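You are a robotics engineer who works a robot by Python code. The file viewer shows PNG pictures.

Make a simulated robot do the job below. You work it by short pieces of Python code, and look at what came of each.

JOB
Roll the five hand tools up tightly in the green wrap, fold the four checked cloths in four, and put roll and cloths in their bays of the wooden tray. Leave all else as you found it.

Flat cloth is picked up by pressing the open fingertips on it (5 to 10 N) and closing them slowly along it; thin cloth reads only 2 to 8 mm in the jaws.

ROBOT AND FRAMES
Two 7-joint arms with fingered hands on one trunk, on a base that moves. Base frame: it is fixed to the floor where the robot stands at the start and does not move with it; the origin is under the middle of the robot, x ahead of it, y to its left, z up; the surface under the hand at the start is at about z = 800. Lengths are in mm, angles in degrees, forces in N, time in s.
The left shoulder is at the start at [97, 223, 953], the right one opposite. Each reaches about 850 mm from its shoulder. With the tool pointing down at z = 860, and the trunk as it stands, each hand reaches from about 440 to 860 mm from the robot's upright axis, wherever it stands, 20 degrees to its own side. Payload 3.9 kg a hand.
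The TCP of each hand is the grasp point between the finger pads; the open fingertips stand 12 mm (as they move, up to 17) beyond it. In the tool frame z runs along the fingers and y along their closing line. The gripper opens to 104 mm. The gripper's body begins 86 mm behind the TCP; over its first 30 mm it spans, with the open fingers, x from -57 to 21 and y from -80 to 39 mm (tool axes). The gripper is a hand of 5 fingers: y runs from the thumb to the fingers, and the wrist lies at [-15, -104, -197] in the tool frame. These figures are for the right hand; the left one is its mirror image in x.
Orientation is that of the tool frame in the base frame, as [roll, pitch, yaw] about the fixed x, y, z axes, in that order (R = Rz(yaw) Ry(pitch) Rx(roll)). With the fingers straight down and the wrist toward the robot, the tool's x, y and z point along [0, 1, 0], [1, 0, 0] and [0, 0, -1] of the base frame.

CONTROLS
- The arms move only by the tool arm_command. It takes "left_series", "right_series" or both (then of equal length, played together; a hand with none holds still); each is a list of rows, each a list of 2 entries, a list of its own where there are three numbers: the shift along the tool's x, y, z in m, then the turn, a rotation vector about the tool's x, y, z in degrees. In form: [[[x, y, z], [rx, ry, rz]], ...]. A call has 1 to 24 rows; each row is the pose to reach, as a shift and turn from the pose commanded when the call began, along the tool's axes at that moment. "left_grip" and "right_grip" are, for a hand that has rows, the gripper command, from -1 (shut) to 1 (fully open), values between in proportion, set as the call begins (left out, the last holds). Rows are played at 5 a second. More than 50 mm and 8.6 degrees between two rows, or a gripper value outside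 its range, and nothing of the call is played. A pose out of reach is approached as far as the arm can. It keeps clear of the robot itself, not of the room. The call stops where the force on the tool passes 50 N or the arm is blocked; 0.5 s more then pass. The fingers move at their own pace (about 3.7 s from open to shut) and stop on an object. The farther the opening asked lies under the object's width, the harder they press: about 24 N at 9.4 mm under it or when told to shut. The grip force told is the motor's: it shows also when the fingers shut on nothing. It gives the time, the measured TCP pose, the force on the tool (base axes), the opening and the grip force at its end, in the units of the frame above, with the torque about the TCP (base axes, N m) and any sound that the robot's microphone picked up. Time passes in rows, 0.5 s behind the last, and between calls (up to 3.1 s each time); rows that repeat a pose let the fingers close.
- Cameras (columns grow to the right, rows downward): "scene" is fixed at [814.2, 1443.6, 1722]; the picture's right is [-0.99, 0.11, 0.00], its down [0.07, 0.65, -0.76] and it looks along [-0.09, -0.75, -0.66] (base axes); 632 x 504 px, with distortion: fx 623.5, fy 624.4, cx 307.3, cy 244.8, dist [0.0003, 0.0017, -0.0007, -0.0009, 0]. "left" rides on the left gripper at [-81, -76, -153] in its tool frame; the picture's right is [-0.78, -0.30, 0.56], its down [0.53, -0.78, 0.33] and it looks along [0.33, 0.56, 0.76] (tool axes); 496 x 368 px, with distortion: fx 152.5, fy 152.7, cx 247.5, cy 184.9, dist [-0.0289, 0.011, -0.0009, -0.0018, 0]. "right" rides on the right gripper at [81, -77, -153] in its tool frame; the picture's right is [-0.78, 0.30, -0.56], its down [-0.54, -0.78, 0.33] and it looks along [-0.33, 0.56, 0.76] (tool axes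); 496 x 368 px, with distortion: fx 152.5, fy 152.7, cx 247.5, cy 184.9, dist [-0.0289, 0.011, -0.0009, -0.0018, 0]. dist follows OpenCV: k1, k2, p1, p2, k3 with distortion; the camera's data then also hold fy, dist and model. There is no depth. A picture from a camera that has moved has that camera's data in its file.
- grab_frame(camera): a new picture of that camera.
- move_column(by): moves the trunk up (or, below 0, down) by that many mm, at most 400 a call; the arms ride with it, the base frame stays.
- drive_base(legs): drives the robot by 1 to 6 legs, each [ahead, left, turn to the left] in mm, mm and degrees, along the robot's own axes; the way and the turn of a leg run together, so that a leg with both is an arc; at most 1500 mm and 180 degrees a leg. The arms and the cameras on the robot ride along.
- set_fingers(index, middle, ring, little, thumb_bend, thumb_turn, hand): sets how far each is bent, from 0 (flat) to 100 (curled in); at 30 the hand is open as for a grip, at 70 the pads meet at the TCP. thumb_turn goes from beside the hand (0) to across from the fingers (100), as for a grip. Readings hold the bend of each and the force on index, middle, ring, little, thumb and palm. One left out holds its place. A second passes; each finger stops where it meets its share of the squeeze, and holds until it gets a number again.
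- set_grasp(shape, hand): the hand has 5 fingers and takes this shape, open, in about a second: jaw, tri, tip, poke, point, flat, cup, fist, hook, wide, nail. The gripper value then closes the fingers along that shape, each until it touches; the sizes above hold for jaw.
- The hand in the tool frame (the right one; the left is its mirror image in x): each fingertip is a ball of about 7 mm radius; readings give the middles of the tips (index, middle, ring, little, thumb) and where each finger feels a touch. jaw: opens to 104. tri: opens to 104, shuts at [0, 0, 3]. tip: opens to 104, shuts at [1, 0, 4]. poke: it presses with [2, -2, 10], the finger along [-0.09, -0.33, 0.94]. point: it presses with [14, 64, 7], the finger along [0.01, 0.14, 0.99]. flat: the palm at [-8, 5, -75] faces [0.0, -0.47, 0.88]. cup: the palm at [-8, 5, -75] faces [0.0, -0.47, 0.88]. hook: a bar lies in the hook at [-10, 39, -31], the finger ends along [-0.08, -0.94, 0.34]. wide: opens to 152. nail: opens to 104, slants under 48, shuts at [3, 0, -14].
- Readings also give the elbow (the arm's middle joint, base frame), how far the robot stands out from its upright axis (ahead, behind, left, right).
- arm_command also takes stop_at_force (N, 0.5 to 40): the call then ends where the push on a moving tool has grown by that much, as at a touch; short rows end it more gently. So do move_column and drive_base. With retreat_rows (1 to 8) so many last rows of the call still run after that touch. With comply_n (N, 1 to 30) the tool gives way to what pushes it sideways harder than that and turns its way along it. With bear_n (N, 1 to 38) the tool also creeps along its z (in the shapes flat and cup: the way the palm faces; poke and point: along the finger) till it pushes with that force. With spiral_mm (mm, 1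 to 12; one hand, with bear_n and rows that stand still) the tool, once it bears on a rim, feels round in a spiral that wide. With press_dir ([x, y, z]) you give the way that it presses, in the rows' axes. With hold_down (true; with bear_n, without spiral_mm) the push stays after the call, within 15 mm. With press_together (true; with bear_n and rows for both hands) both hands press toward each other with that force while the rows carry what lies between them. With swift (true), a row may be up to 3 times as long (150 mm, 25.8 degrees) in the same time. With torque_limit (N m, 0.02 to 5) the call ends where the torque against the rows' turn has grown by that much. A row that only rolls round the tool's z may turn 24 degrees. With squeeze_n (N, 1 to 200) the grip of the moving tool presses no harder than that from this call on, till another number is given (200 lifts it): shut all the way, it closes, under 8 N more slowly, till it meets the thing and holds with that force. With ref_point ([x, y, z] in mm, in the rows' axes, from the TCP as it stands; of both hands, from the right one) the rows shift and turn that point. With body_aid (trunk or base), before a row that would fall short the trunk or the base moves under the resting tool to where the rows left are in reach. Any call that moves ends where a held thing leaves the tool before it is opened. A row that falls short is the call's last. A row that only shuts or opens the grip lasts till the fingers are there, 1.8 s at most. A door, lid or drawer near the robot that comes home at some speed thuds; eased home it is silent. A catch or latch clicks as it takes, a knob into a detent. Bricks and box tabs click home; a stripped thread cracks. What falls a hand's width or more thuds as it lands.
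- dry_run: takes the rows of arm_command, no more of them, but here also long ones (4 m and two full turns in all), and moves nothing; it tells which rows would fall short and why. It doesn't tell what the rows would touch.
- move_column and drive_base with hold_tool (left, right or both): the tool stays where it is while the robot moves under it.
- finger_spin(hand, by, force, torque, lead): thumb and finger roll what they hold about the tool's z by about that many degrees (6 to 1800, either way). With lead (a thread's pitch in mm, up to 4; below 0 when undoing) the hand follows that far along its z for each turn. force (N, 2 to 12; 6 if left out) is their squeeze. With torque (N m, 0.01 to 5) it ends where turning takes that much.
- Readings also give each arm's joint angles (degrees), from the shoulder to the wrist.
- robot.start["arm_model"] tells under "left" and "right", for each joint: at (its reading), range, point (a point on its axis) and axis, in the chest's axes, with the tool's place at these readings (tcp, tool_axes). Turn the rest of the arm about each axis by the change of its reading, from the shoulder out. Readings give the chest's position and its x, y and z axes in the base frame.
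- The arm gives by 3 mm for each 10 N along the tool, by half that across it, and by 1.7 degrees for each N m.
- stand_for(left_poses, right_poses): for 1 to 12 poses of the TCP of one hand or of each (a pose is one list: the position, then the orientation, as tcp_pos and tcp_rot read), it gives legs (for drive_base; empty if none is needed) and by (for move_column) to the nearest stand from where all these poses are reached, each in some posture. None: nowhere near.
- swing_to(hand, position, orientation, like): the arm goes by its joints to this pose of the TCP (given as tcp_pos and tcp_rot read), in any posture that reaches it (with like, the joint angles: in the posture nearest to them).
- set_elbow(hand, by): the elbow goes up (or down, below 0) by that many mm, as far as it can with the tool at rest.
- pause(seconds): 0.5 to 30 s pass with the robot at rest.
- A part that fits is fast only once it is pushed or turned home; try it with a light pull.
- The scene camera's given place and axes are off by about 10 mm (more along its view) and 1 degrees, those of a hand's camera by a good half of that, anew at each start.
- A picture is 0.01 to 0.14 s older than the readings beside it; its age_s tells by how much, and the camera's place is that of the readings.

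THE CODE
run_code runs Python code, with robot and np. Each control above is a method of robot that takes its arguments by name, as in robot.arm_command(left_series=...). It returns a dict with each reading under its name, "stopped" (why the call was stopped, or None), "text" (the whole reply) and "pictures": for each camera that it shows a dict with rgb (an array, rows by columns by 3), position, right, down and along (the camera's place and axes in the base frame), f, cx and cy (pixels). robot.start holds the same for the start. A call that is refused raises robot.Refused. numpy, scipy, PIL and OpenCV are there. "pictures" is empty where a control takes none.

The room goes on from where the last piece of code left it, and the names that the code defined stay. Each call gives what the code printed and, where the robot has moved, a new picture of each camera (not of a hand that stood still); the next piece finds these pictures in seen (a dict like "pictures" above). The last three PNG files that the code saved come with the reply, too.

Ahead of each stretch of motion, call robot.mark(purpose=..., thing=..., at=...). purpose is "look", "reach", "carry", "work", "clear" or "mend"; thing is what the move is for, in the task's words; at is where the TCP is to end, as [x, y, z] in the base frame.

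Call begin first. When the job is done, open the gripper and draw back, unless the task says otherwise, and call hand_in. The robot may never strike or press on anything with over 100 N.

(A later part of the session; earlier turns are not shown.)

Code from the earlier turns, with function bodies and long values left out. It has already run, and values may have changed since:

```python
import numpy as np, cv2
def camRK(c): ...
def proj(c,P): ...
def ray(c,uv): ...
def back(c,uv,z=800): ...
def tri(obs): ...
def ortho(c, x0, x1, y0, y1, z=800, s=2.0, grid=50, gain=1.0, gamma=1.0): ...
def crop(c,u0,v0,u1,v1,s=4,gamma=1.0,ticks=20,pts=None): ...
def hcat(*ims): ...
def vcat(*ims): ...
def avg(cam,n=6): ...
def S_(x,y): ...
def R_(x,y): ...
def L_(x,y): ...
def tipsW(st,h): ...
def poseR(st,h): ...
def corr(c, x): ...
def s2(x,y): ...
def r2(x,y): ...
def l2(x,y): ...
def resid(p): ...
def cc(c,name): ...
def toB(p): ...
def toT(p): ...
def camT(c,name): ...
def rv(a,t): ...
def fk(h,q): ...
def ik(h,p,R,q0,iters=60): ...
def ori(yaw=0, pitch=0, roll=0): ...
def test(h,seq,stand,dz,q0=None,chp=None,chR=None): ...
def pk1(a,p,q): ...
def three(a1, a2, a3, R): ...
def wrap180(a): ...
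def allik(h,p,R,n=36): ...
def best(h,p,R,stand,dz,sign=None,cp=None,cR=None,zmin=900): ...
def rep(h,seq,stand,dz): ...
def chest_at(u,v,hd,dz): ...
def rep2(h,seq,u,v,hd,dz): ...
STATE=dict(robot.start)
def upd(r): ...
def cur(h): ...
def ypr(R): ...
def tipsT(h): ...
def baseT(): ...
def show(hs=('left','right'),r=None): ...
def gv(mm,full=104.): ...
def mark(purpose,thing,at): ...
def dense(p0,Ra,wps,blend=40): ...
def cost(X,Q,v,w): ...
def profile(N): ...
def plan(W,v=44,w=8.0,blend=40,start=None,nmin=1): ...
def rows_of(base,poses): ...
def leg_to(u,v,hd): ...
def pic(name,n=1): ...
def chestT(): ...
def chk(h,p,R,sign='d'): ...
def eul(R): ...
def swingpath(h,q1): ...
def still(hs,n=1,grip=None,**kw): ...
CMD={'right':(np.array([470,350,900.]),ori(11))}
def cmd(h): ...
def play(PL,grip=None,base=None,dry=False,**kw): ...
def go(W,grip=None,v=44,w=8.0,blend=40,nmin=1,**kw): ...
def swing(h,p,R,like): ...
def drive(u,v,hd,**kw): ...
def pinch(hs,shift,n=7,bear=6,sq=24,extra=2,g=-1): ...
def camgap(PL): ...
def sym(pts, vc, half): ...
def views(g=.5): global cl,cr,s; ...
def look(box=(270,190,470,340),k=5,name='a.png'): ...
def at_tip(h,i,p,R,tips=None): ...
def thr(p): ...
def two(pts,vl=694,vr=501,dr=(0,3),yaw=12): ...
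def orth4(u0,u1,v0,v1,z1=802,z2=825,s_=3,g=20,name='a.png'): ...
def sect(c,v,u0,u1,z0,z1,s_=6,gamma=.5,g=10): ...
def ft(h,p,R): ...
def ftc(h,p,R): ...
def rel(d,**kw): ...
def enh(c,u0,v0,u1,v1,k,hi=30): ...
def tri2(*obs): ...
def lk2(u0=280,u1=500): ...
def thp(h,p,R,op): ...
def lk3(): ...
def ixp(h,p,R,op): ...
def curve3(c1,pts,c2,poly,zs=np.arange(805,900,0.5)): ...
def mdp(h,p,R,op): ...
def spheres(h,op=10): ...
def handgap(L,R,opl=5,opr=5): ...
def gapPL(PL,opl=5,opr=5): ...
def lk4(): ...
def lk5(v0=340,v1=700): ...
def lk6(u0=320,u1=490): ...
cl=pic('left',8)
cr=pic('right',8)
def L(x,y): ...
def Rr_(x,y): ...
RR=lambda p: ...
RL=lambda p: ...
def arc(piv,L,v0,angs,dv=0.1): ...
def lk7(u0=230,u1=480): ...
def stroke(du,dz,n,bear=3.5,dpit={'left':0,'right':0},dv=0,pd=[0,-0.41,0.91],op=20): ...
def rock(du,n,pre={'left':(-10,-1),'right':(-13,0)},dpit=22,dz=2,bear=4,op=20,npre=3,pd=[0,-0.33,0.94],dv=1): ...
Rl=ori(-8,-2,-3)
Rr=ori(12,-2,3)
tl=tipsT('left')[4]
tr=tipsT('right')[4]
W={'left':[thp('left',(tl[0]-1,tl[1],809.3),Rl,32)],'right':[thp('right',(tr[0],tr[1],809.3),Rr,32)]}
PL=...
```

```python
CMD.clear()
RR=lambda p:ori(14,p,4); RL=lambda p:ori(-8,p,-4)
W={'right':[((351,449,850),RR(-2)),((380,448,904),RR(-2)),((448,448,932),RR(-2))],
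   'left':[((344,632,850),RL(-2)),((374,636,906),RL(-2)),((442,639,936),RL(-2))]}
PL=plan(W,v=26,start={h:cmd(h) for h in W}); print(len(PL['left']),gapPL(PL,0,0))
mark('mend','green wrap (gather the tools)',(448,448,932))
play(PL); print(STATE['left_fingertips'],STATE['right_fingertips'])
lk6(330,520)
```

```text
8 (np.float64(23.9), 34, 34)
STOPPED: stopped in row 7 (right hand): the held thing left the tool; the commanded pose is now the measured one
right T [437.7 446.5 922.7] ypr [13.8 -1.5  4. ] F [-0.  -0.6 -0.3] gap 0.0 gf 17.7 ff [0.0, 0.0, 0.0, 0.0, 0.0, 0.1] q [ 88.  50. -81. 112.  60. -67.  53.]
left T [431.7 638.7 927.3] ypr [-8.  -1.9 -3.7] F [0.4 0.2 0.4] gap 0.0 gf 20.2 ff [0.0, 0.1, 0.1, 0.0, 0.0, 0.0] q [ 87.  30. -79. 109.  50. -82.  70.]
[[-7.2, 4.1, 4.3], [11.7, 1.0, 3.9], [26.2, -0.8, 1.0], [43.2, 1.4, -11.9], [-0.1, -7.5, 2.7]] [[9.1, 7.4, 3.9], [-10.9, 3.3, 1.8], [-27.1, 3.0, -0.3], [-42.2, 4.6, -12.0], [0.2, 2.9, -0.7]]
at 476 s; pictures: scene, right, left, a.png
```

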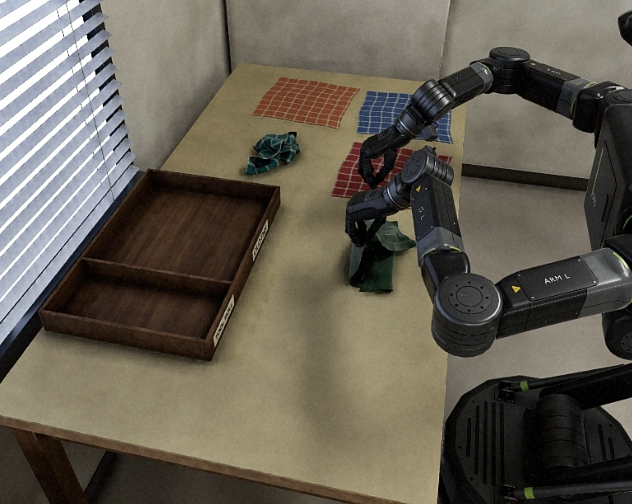

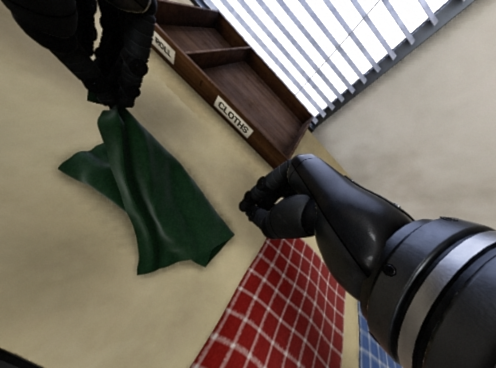

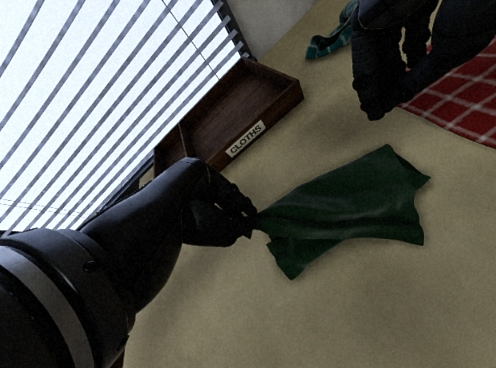

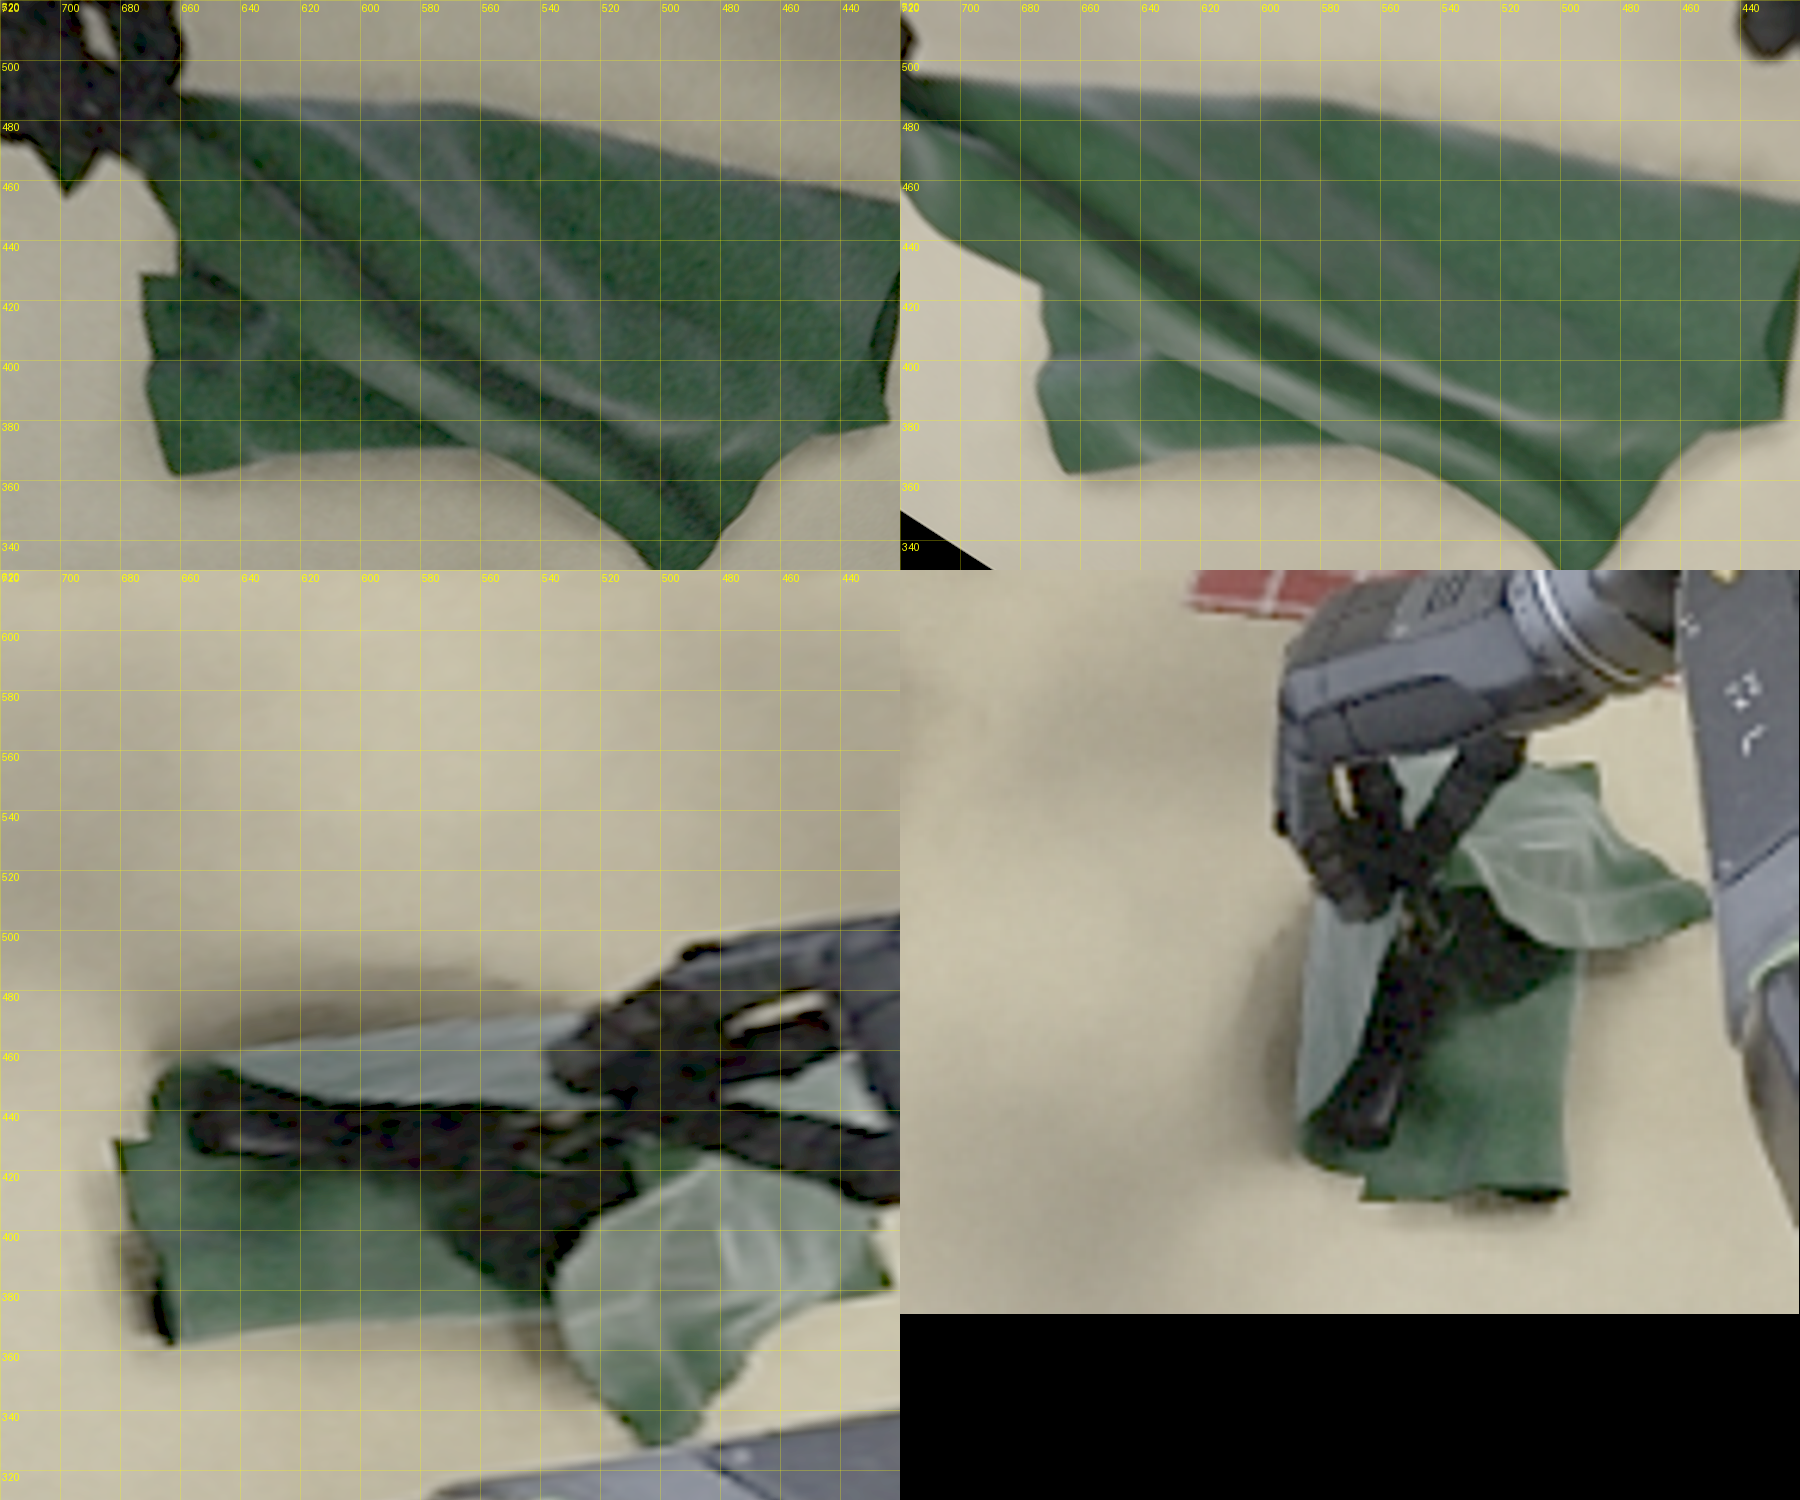

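```python
cl=pic('left',8); cr=pic('right',8); s=pic('scene',8)
vcat(hcat(crop(cl,320,170,440,270,s=7.5,gamma=.4,ticks=10),crop(cr,90,180,210,290,s=7.5,gamma=.42,ticks=10)),crop(s,365,212,425,270,s=12,gamma=.45,ticks=10)).save('a.png')
```

```text
(c1, pts, c2, poly, zs=array([805. , 805.5, 806. , 806.5, 807. , 807.5, 808. , 808.5, 809. , 809.5, 810. , 810.5, 811. , 811.5, 812. , 812.5, 813. , 813.5, 814. , 814.5, 815. ,
       815.5, 816. , 816.5, 817. , 817.5, 818. , 818.5, 819. , 819.5, 820. , 820.5, 821. , 821.5, 822. , 822.5, 823. , 823.5, 824. , 824.5, 825. , 825.5,
       826. , 826.5, 827. , 827.5, 828. , 828.5, 829. , 829.5, 830. , 830.5, 831. , 831.5, 832. , 832.5, 833. , 833.5, 834. , 834.5, 835. , 835.5, 836. ,
       836.5, 837. , 837.5, 838. , 838.5, 839. , 839.5, 840. , 840.5, 841. , 841.5, 842. , 842.5, 843. , 843.5, 844. , 844.5, 845. , 845.5, 846. , 846.5,
       847. , 847.5, 848. , 848.5, 849. , 849.5, 850. , 850.5, 851. , 851.5, 852. , 852.5, 853. , 853.5, 854. , 854.5, 855. , 855.5, 856. , 856.5, 857. ,
       857.5, 858. , 858.5, 859. , 859.5, 860. , 860.5, 861. , 861.5, 862. , 862.5, 863. , 863.5, 864. , 864.5, 865. , 865.5, 866. , 866.5, 867. , 867.5,
       868. , 868.5, 869. , 869.5, 870. , 870.5, 871. , 871.5, 872. , 872.5, 873. , 873.5, 874. , 874.5, 875. , 875.5, 876. , 876.5, 877. , 877.5, 878. ,
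       878.5, 879. , 879.5, 880. , 880.5, 881. , 881.5, 882. , 882.5, 883. , 883.5, 884. , 884.5, 885. , 885.5, 886. , 886.5, 887. , 887.5, 888. , 888.5,
       889. , 889.5, 890. , 890.5, 891. , 891.5, 892. , 892.5, 893. , 893.5, 894. , 894.5, 895. , 895.5, 896. , 896.5, 897. , 897.5, 898. , 898.5, 899. ,
       899.5]))
at 476 s; pictures: a.png
```

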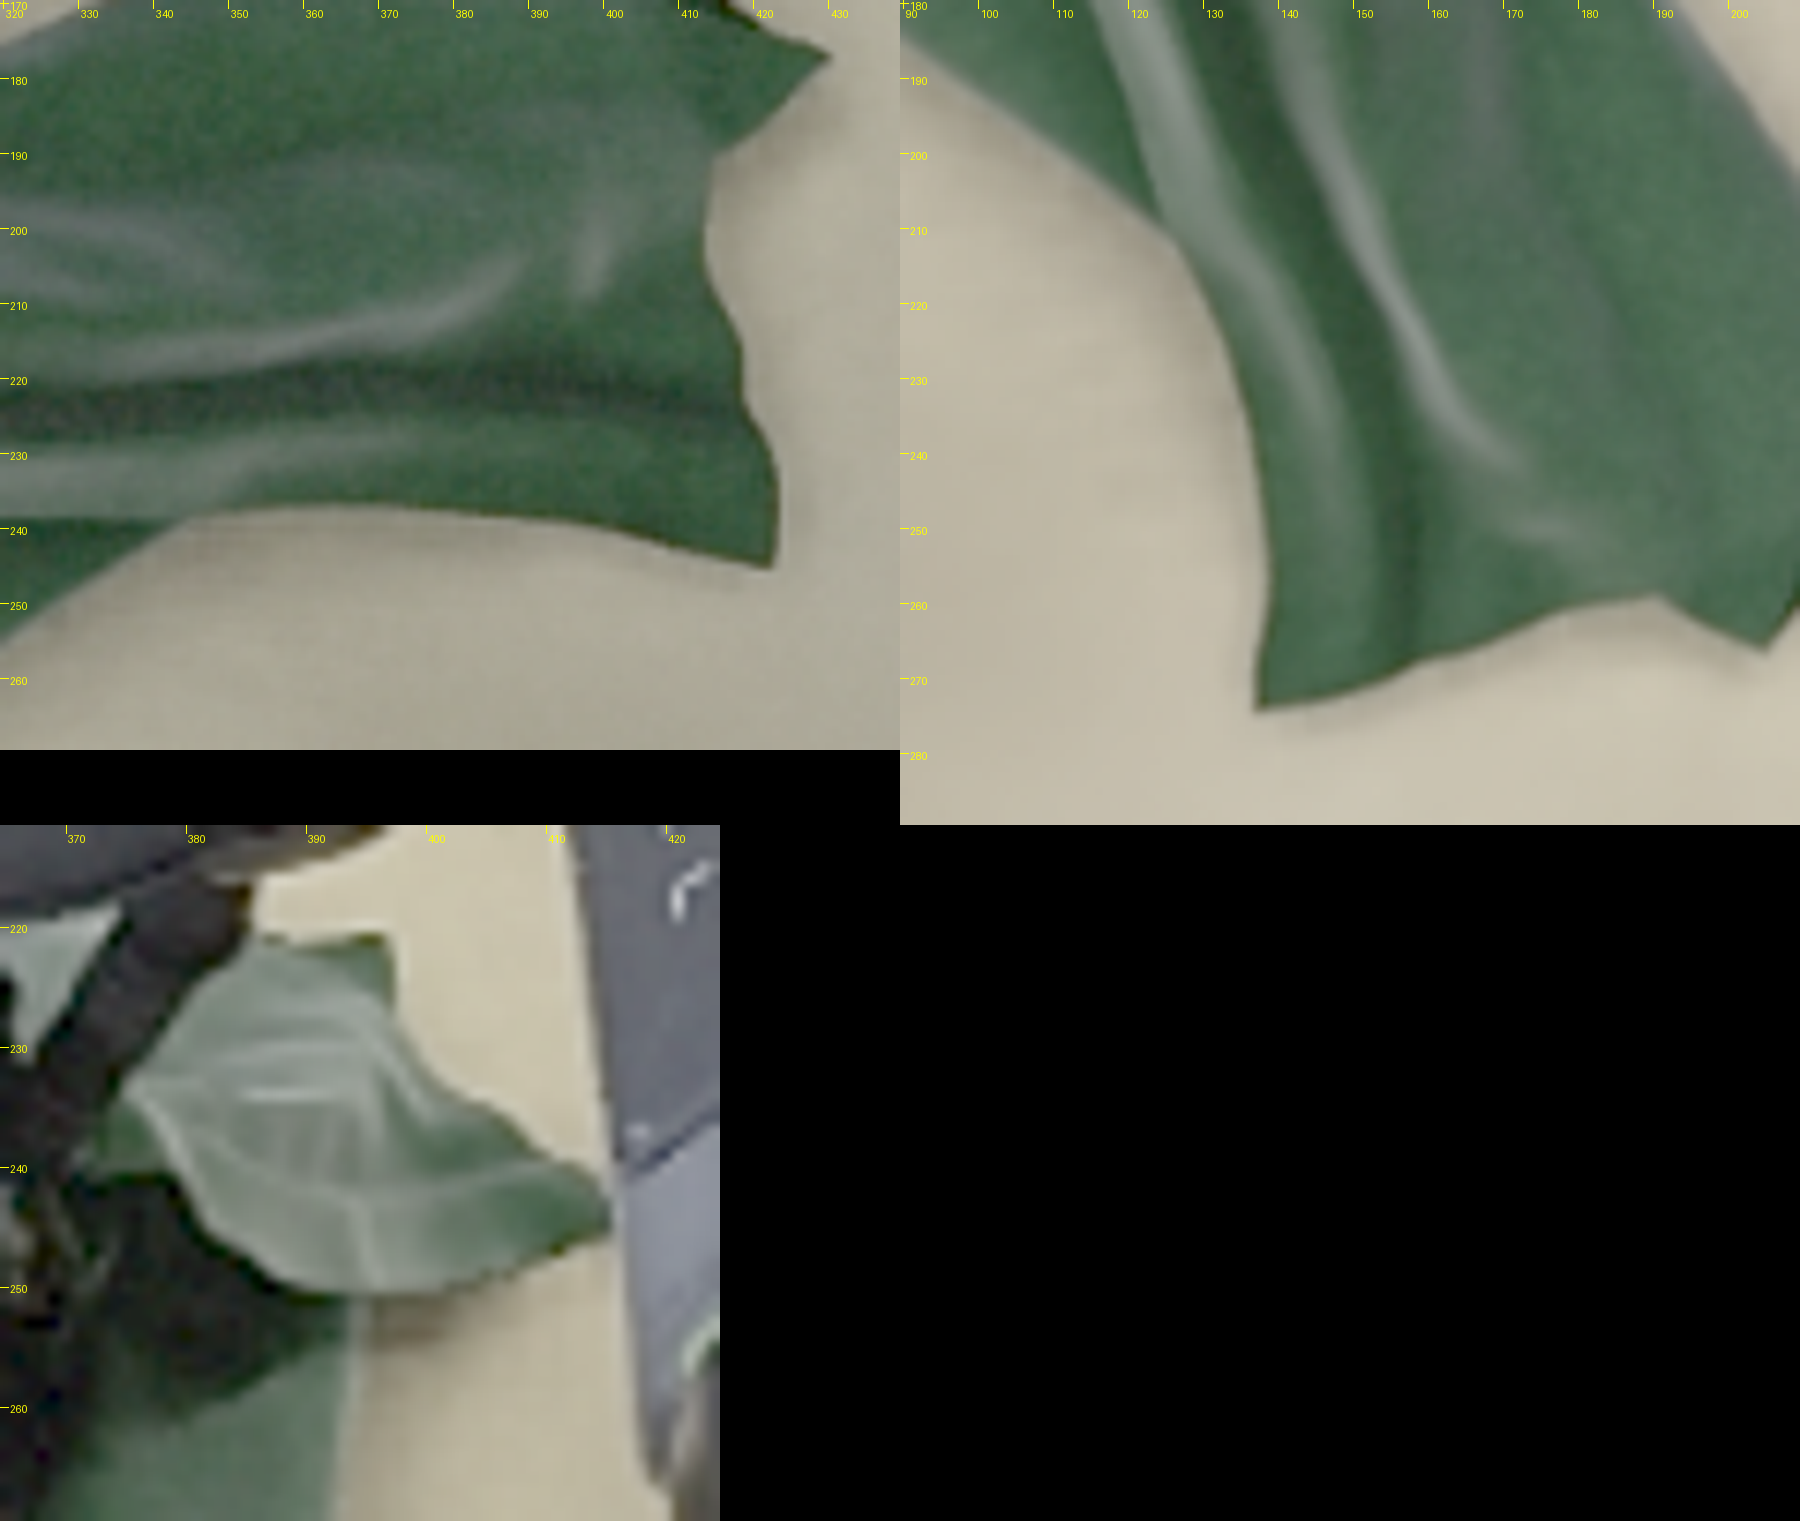

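```python
print(tri2((cl,422.5,245.5),(cr,137,274.5)))
print('lead edge'); E=curve3(cl,[(410,243),(395,239.3),(380,238),(365,237),(345,238.5),(325,238.5)],cr,[(137,274.5),(138.7,255),(137.5,243),(135,232),(131,220),(126,211),(121,197),(115,180)],zs=np.arange(798,880,0.5))
print('side edge'); E2=curve3(cl,[(423,233),(418.5,222),(417.5,214),(413.5,204),(414.7,190)],cr,[(137,274.5),(150,272),(158,268),(167,265.5),(178,260.5),(190,258.7),(205,266)],zs=np.arange(798,880,0.5))
print('scene'); curve3(s,[(412,246),(406,249),(400,250.3),(394,250.3),(388,249.5),(383,246)],cr,[(137,274.5),(138.7,255),(137.5,243),(135,232),(131,220),(126,211),(121,197),(115,180)],zs=np.arange(795,880,0.5));
```

```text
(array([323.4, 494.8, 800.5]), [0.4, 0.4])
lead edge
(410, 243) [330.5 501.5 798. ] 0.05
(395, 239.3) [341.3 511.4 801.5] 0.02
(380, 238) [350.6 523.8 802.5] 0.0
(365, 237) [359.9 538.7 812.5] 0.0
(345, 238.5) [369.6 561.2 826. ] 0.02
(325, 238.5) [379.9 582.3 845. ] 0.0
side edge
(423, 233) [333.3 485.1 807. ] 0.02
(418.5, 222) [344.7 478.1 807. ] 0.02
(417.5, 214) [352.2 472.  809.5] 0.03
(413.5, 204) [363.4 465.4 810.5] 0.0
(414.7, 190) [376.3 448.9 808.5] 0.0
scene
(412, 246) [334.6 504.7 805. ] 0.08
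(406, 249) [347.  518.5 805. ] 0.15
(400, 250.3) [359.6 538.  815. ] 0.07
(394, 250.3) [371.7 565.9 836. ] 0.03
(388, 249.5) [383.7 589.8 856. ] 0.03
(383, 246) [395.2 591.3 865. ] 10.79
at 476 s; pictures: none, as the robot has not moved
```

```python
CMD.clear()
Rr=ori(22,-24,3)
W={'left':[((395,636,900),ori(-14,-2,-5)),((366,630,862),ori(-18,-2,-6))],'right':[thp('right',(345,480,860),ori(20,-18,3),37),thp('right',(334,494,826),Rr,37),thp('right',(334,494,811),Rr,37)]}
PL=plan(W,v=36,blend=14,start={h:cur(h) for h in W}); print(len(PL['left']),gapPL(PL,0,37)); r=play(PL,dry=True)
if 'every row' in r['text'] and gapPL(PL,0,37)[0]>15:
    mark('mend','green wrap (slipped corner)',W['right'][-1][0])
    play(PL,grip={'right':gv(37)})
    print(tipsT('right')[[0,1,4]])
    lk7(280,530)
```

```text
6 (np.float64(39.0), 34, 34)
dry 6 every row is in reach
left fingertips at the last pose, as now bent (base frame): [[542.0, 477.0, 859.0], [550.0, 494.0, 857.0], [559.0, 507.0, 859.0], [570.0, 520.0, 869.0], [536.0, 490.0, 859.0]]
right fingertips at the last pose, as now bent (base frame): [[499.0, 377.0, 824.0], [497.0, 357.0, 823.0], [499.0, 341.0, 825.0], [498.0, 325.0, 836.0], [494.0, 368.0, 827.0]]
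left T [365.4 630.3 861.6] ypr [-17.9  -2.1  -5.9] F [-0.   0.1  0.2] gap 0.0 gf 20.3 ff [0.1, 0.0, 0.1, 0.0, 0.0, 0.0] q [ 77.  35. -82. 120.  42. -74.  71.]
right T [355.2 502.  824.7] ypr [ 22.3 -24.1   3. ] F [-0.9 -0.4 -0.5] gap 35.3 gf 0.2 ff [0.0, 0.0, 0.0, 0.1, 0.0, 0.1] q [ 61.  54. -87. 131.   1. -55.  78.]
[[375.6 517.5 831.7]
 [383.2 501.8 831.5]
 [334.2 494.  811.2]]
at 477 s; pictures: scene, right, left, a.png
```

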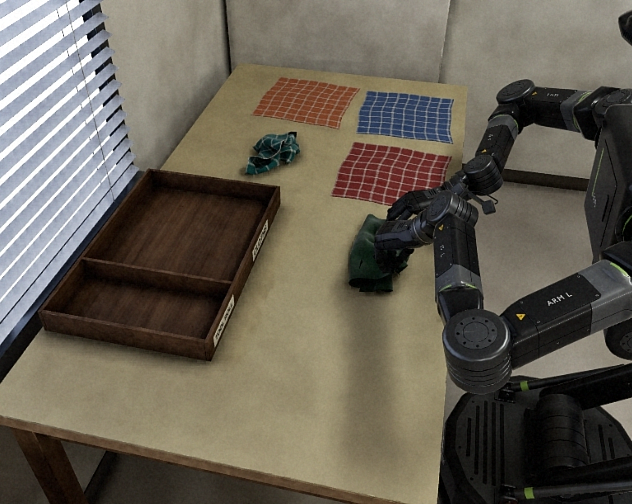

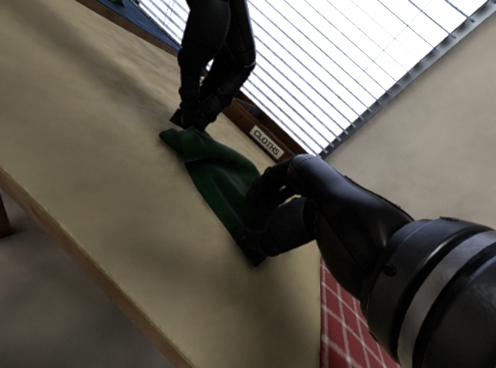

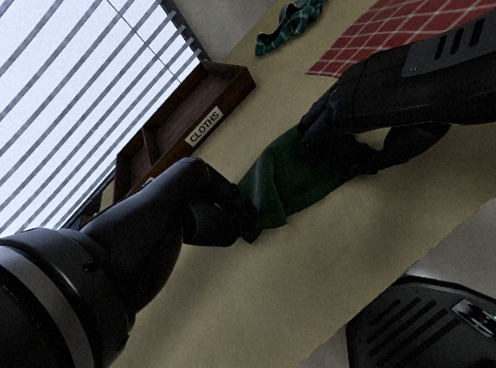

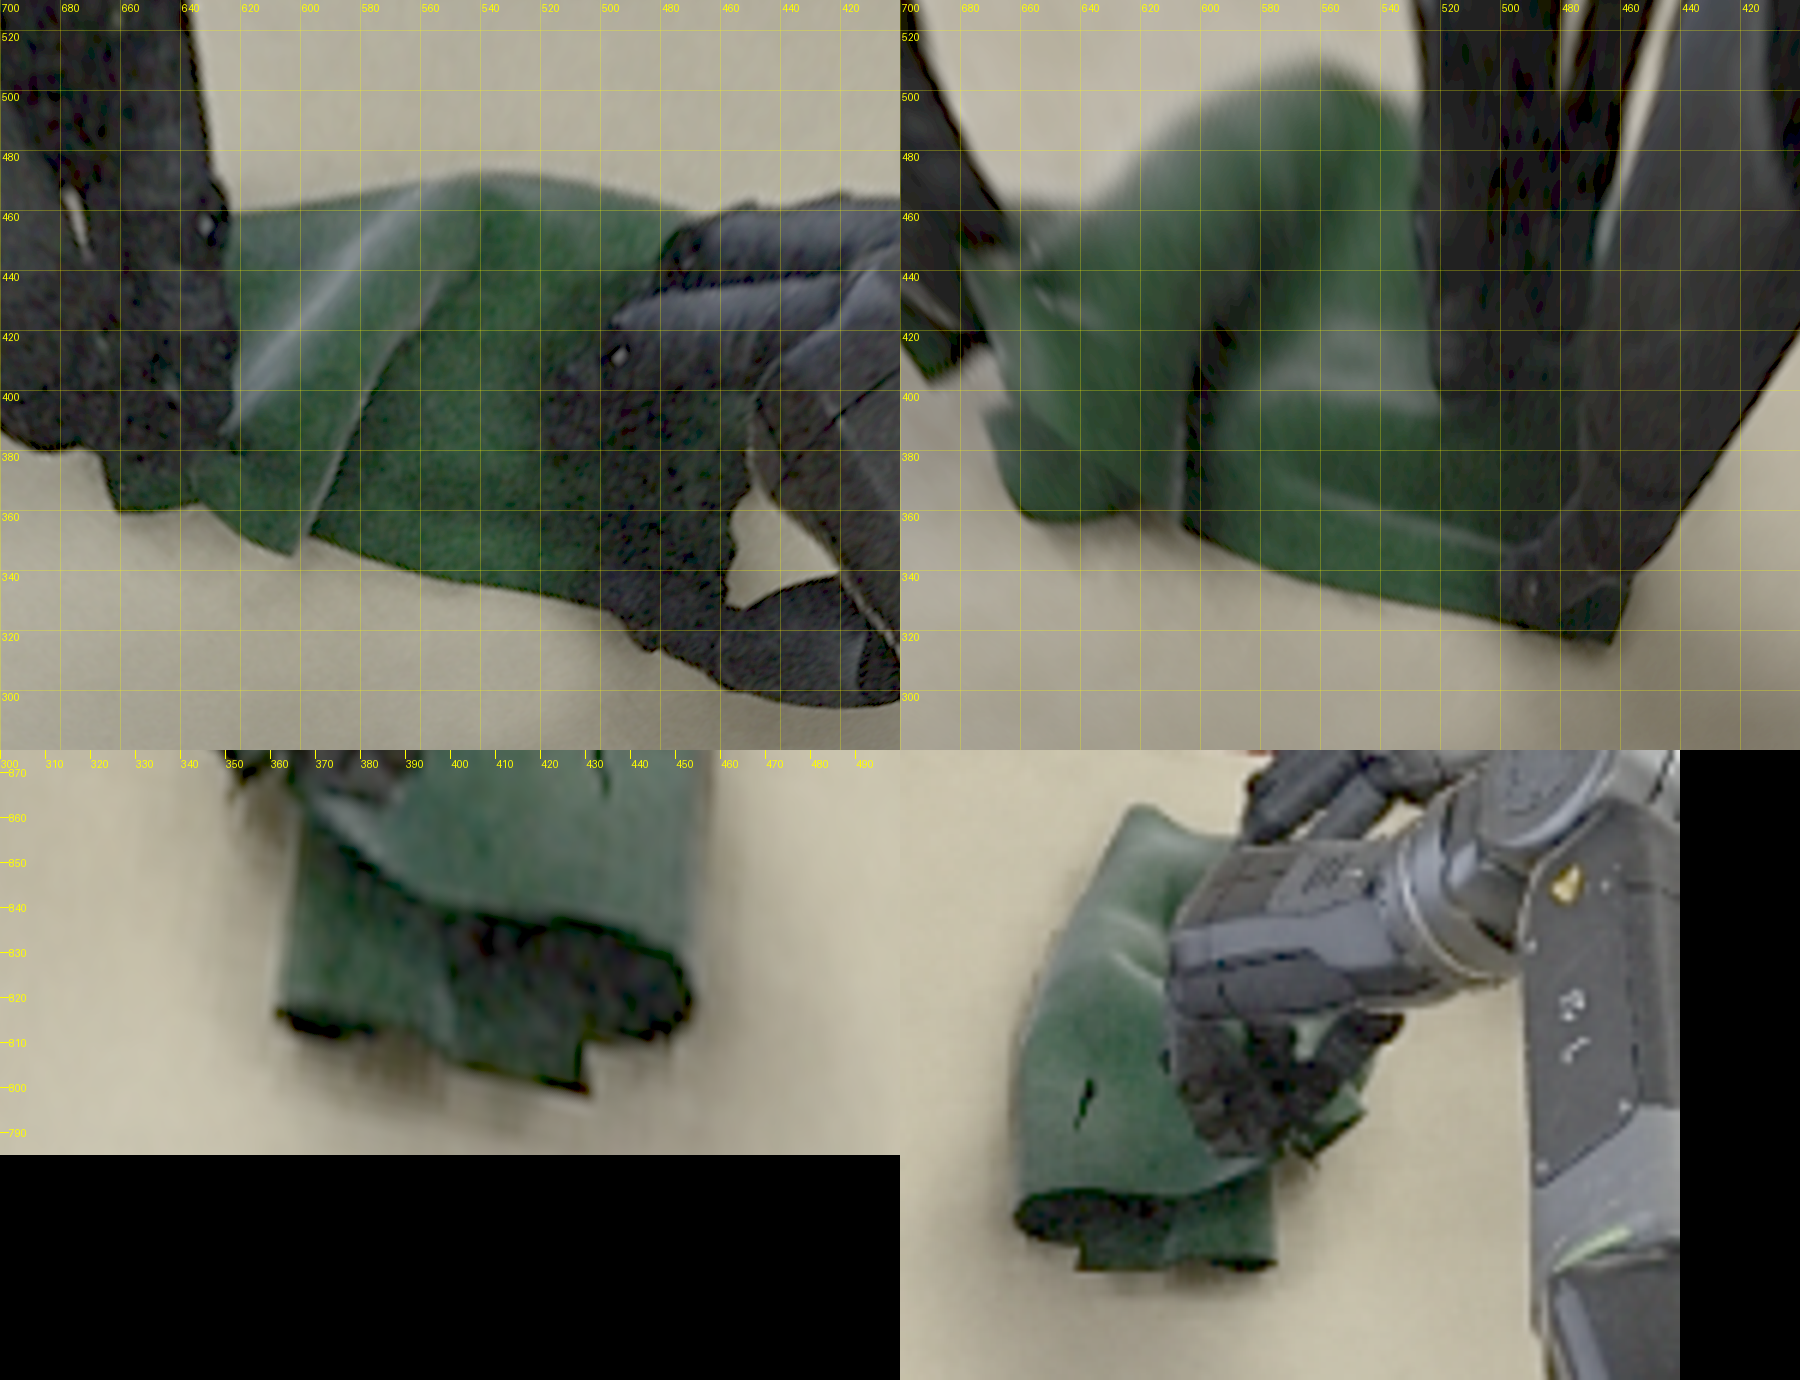

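```python
CMD.clear()
p,R=cur('right'); t0=tipsT('right')[4]
rows=[(p,R)]*2
for i in range(6):
    f=(i+1)/6; Rn=ori(22-8*f,-24,3); rows.append(thp('right',(t0[0]-22*f,t0[1]-28*f,t0[2]),Rn,37))
mark('mend','green wrap (slipped corner)',(338,472,813))
play({'right':rows},bear_n=3.5,press_dir=[0,-0.41,0.91])
print(tipsT('right')[[0,1,4]])
CMD.clear()
t0=tipsT('right')[4]
Rr=ori(13,-3,3)
PL=plan({'right':[thp('right',(t0[0],t0[1],809.8),Rr,37)]},v=22,w=7,start={'right':cur('right')})
play(PL)
print(tipsT('right')[[0,1,4]]); lk7(280,530)
```

```text
right T [334.7 472.3 822.9] ypr [ 14.1 -24.3   3.2] F [0.1 0.8 4.6] gap 37.8 gf 0.0 ff [0.0, 0.0, 0.1, 0.1, 0.1, 0.0] q [ 56.  57. -85. 136.  -5. -64.  83.]
[[357.  484.7 830. ]
 [362.3 468.1 829.8]
 [312.8 467.3 809.3]]
right T [338.6 472.3 814.5] ypr [12.8 -2.8  3.1] F [ 0.8 -1.1  7. ] gap 36.0 gf 0.1 ff [0.0, 0.0, 0.1, 0.0, 0.0, 0.0] q [ 68.  51. -82. 129.  32. -71.  71.]
[[362.1 484.4 812.1]
 [365.2 467.8 810.6]
 [311.2 465.1 809.4]]
at 481 s; pictures: scene, right, a.png
```

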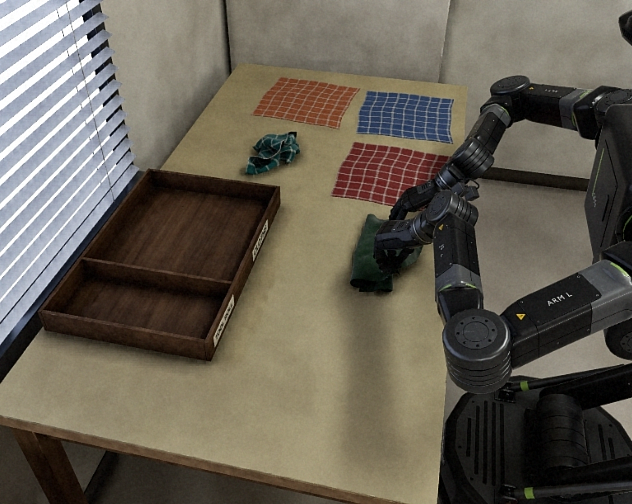

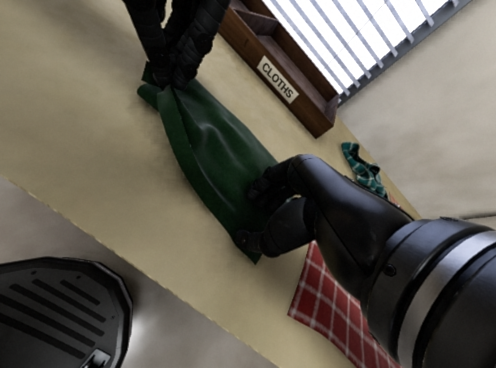

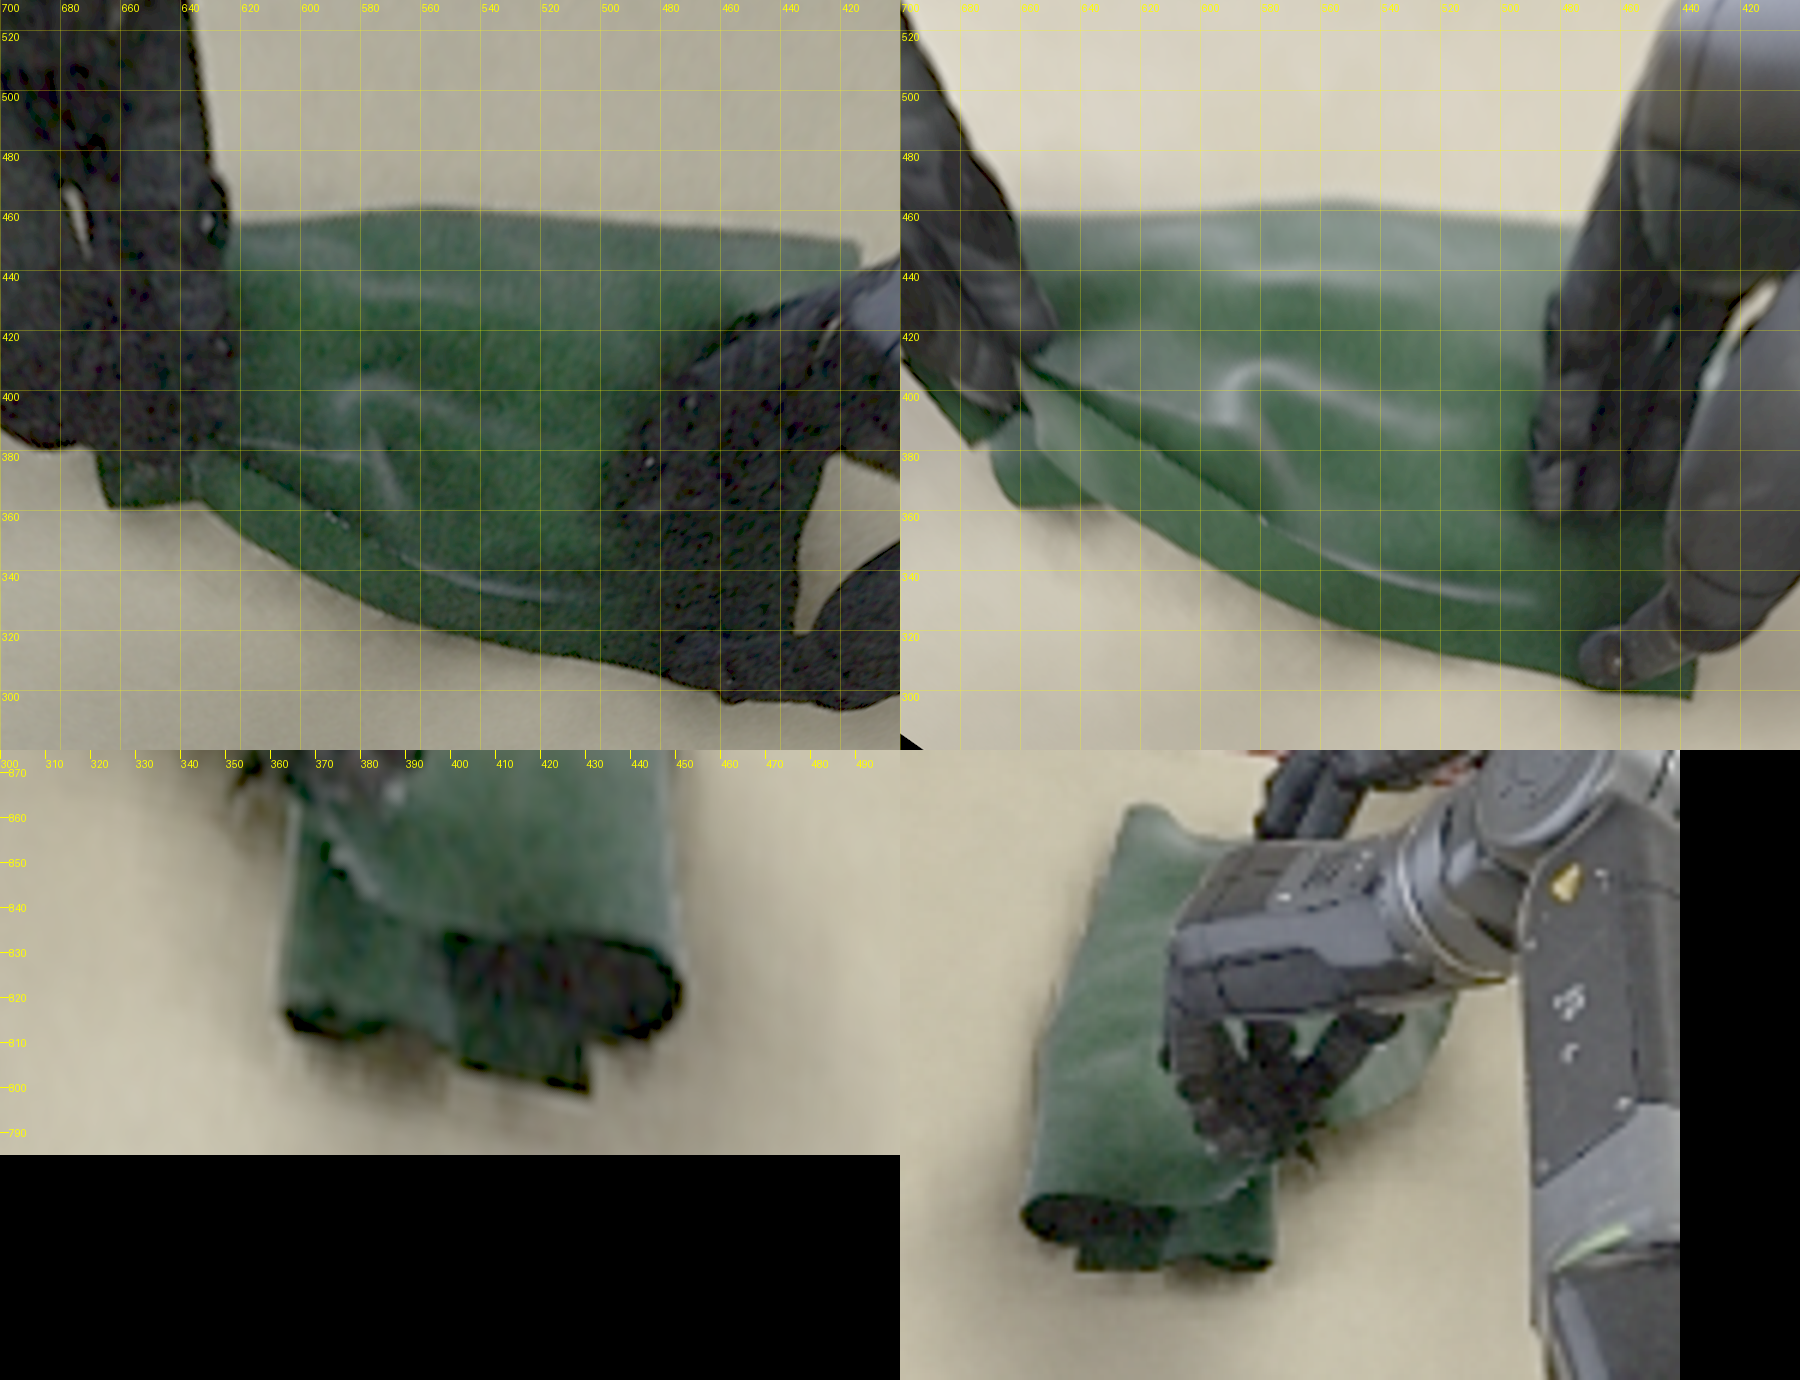

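```python
CMD.clear()
pinch(('right',),8,n=7,bear=6,sq=22,extra=3)
CMD.clear()
W={'right':[((356,468,845),ori(15,-2,4))]}
play(plan(W,v=20,start={'right':cur('right')})); print(STATE['right_fingertips'])
lk7(280,530)
```

```text
right T [346.3 473.9 813.6] ypr [12.7 -2.8  3. ] F [-0.5 -0.9  4.9] gap 0.0 gf 22.1 ff [0.0, 0.0, 0.2, 0.0, 0.1, 0.0] q [ 68.  51. -82. 128.  32. -71.  70.]
[[7.8, 2.5, 4.4], [-10.3, 1.8, 5.7], [-28.2, -1.0, 1.0], [-43.8, 2.1, -11.4], [0.3, -2.3, 1.9]]
right T [355.7 468.  842.6] ypr [14.7 -1.7  3.7] F [-0.1 -0.3 -0.2] gap 0.0 gf 21.9 ff [0.0, 0.1, 0.0, 0.1, 0.1, 0.0] q [ 72.  52. -79. 127.  41. -70.  65.]
[[8.0, 3.6, 3.7], [-10.3, 1.8, 5.7], [-28.2, -1.0, 1.0], [-43.8, 2.1, -11.4], [0.5, -0.4, 1.6]]
at 485 s; pictures: scene, right, a.png
```

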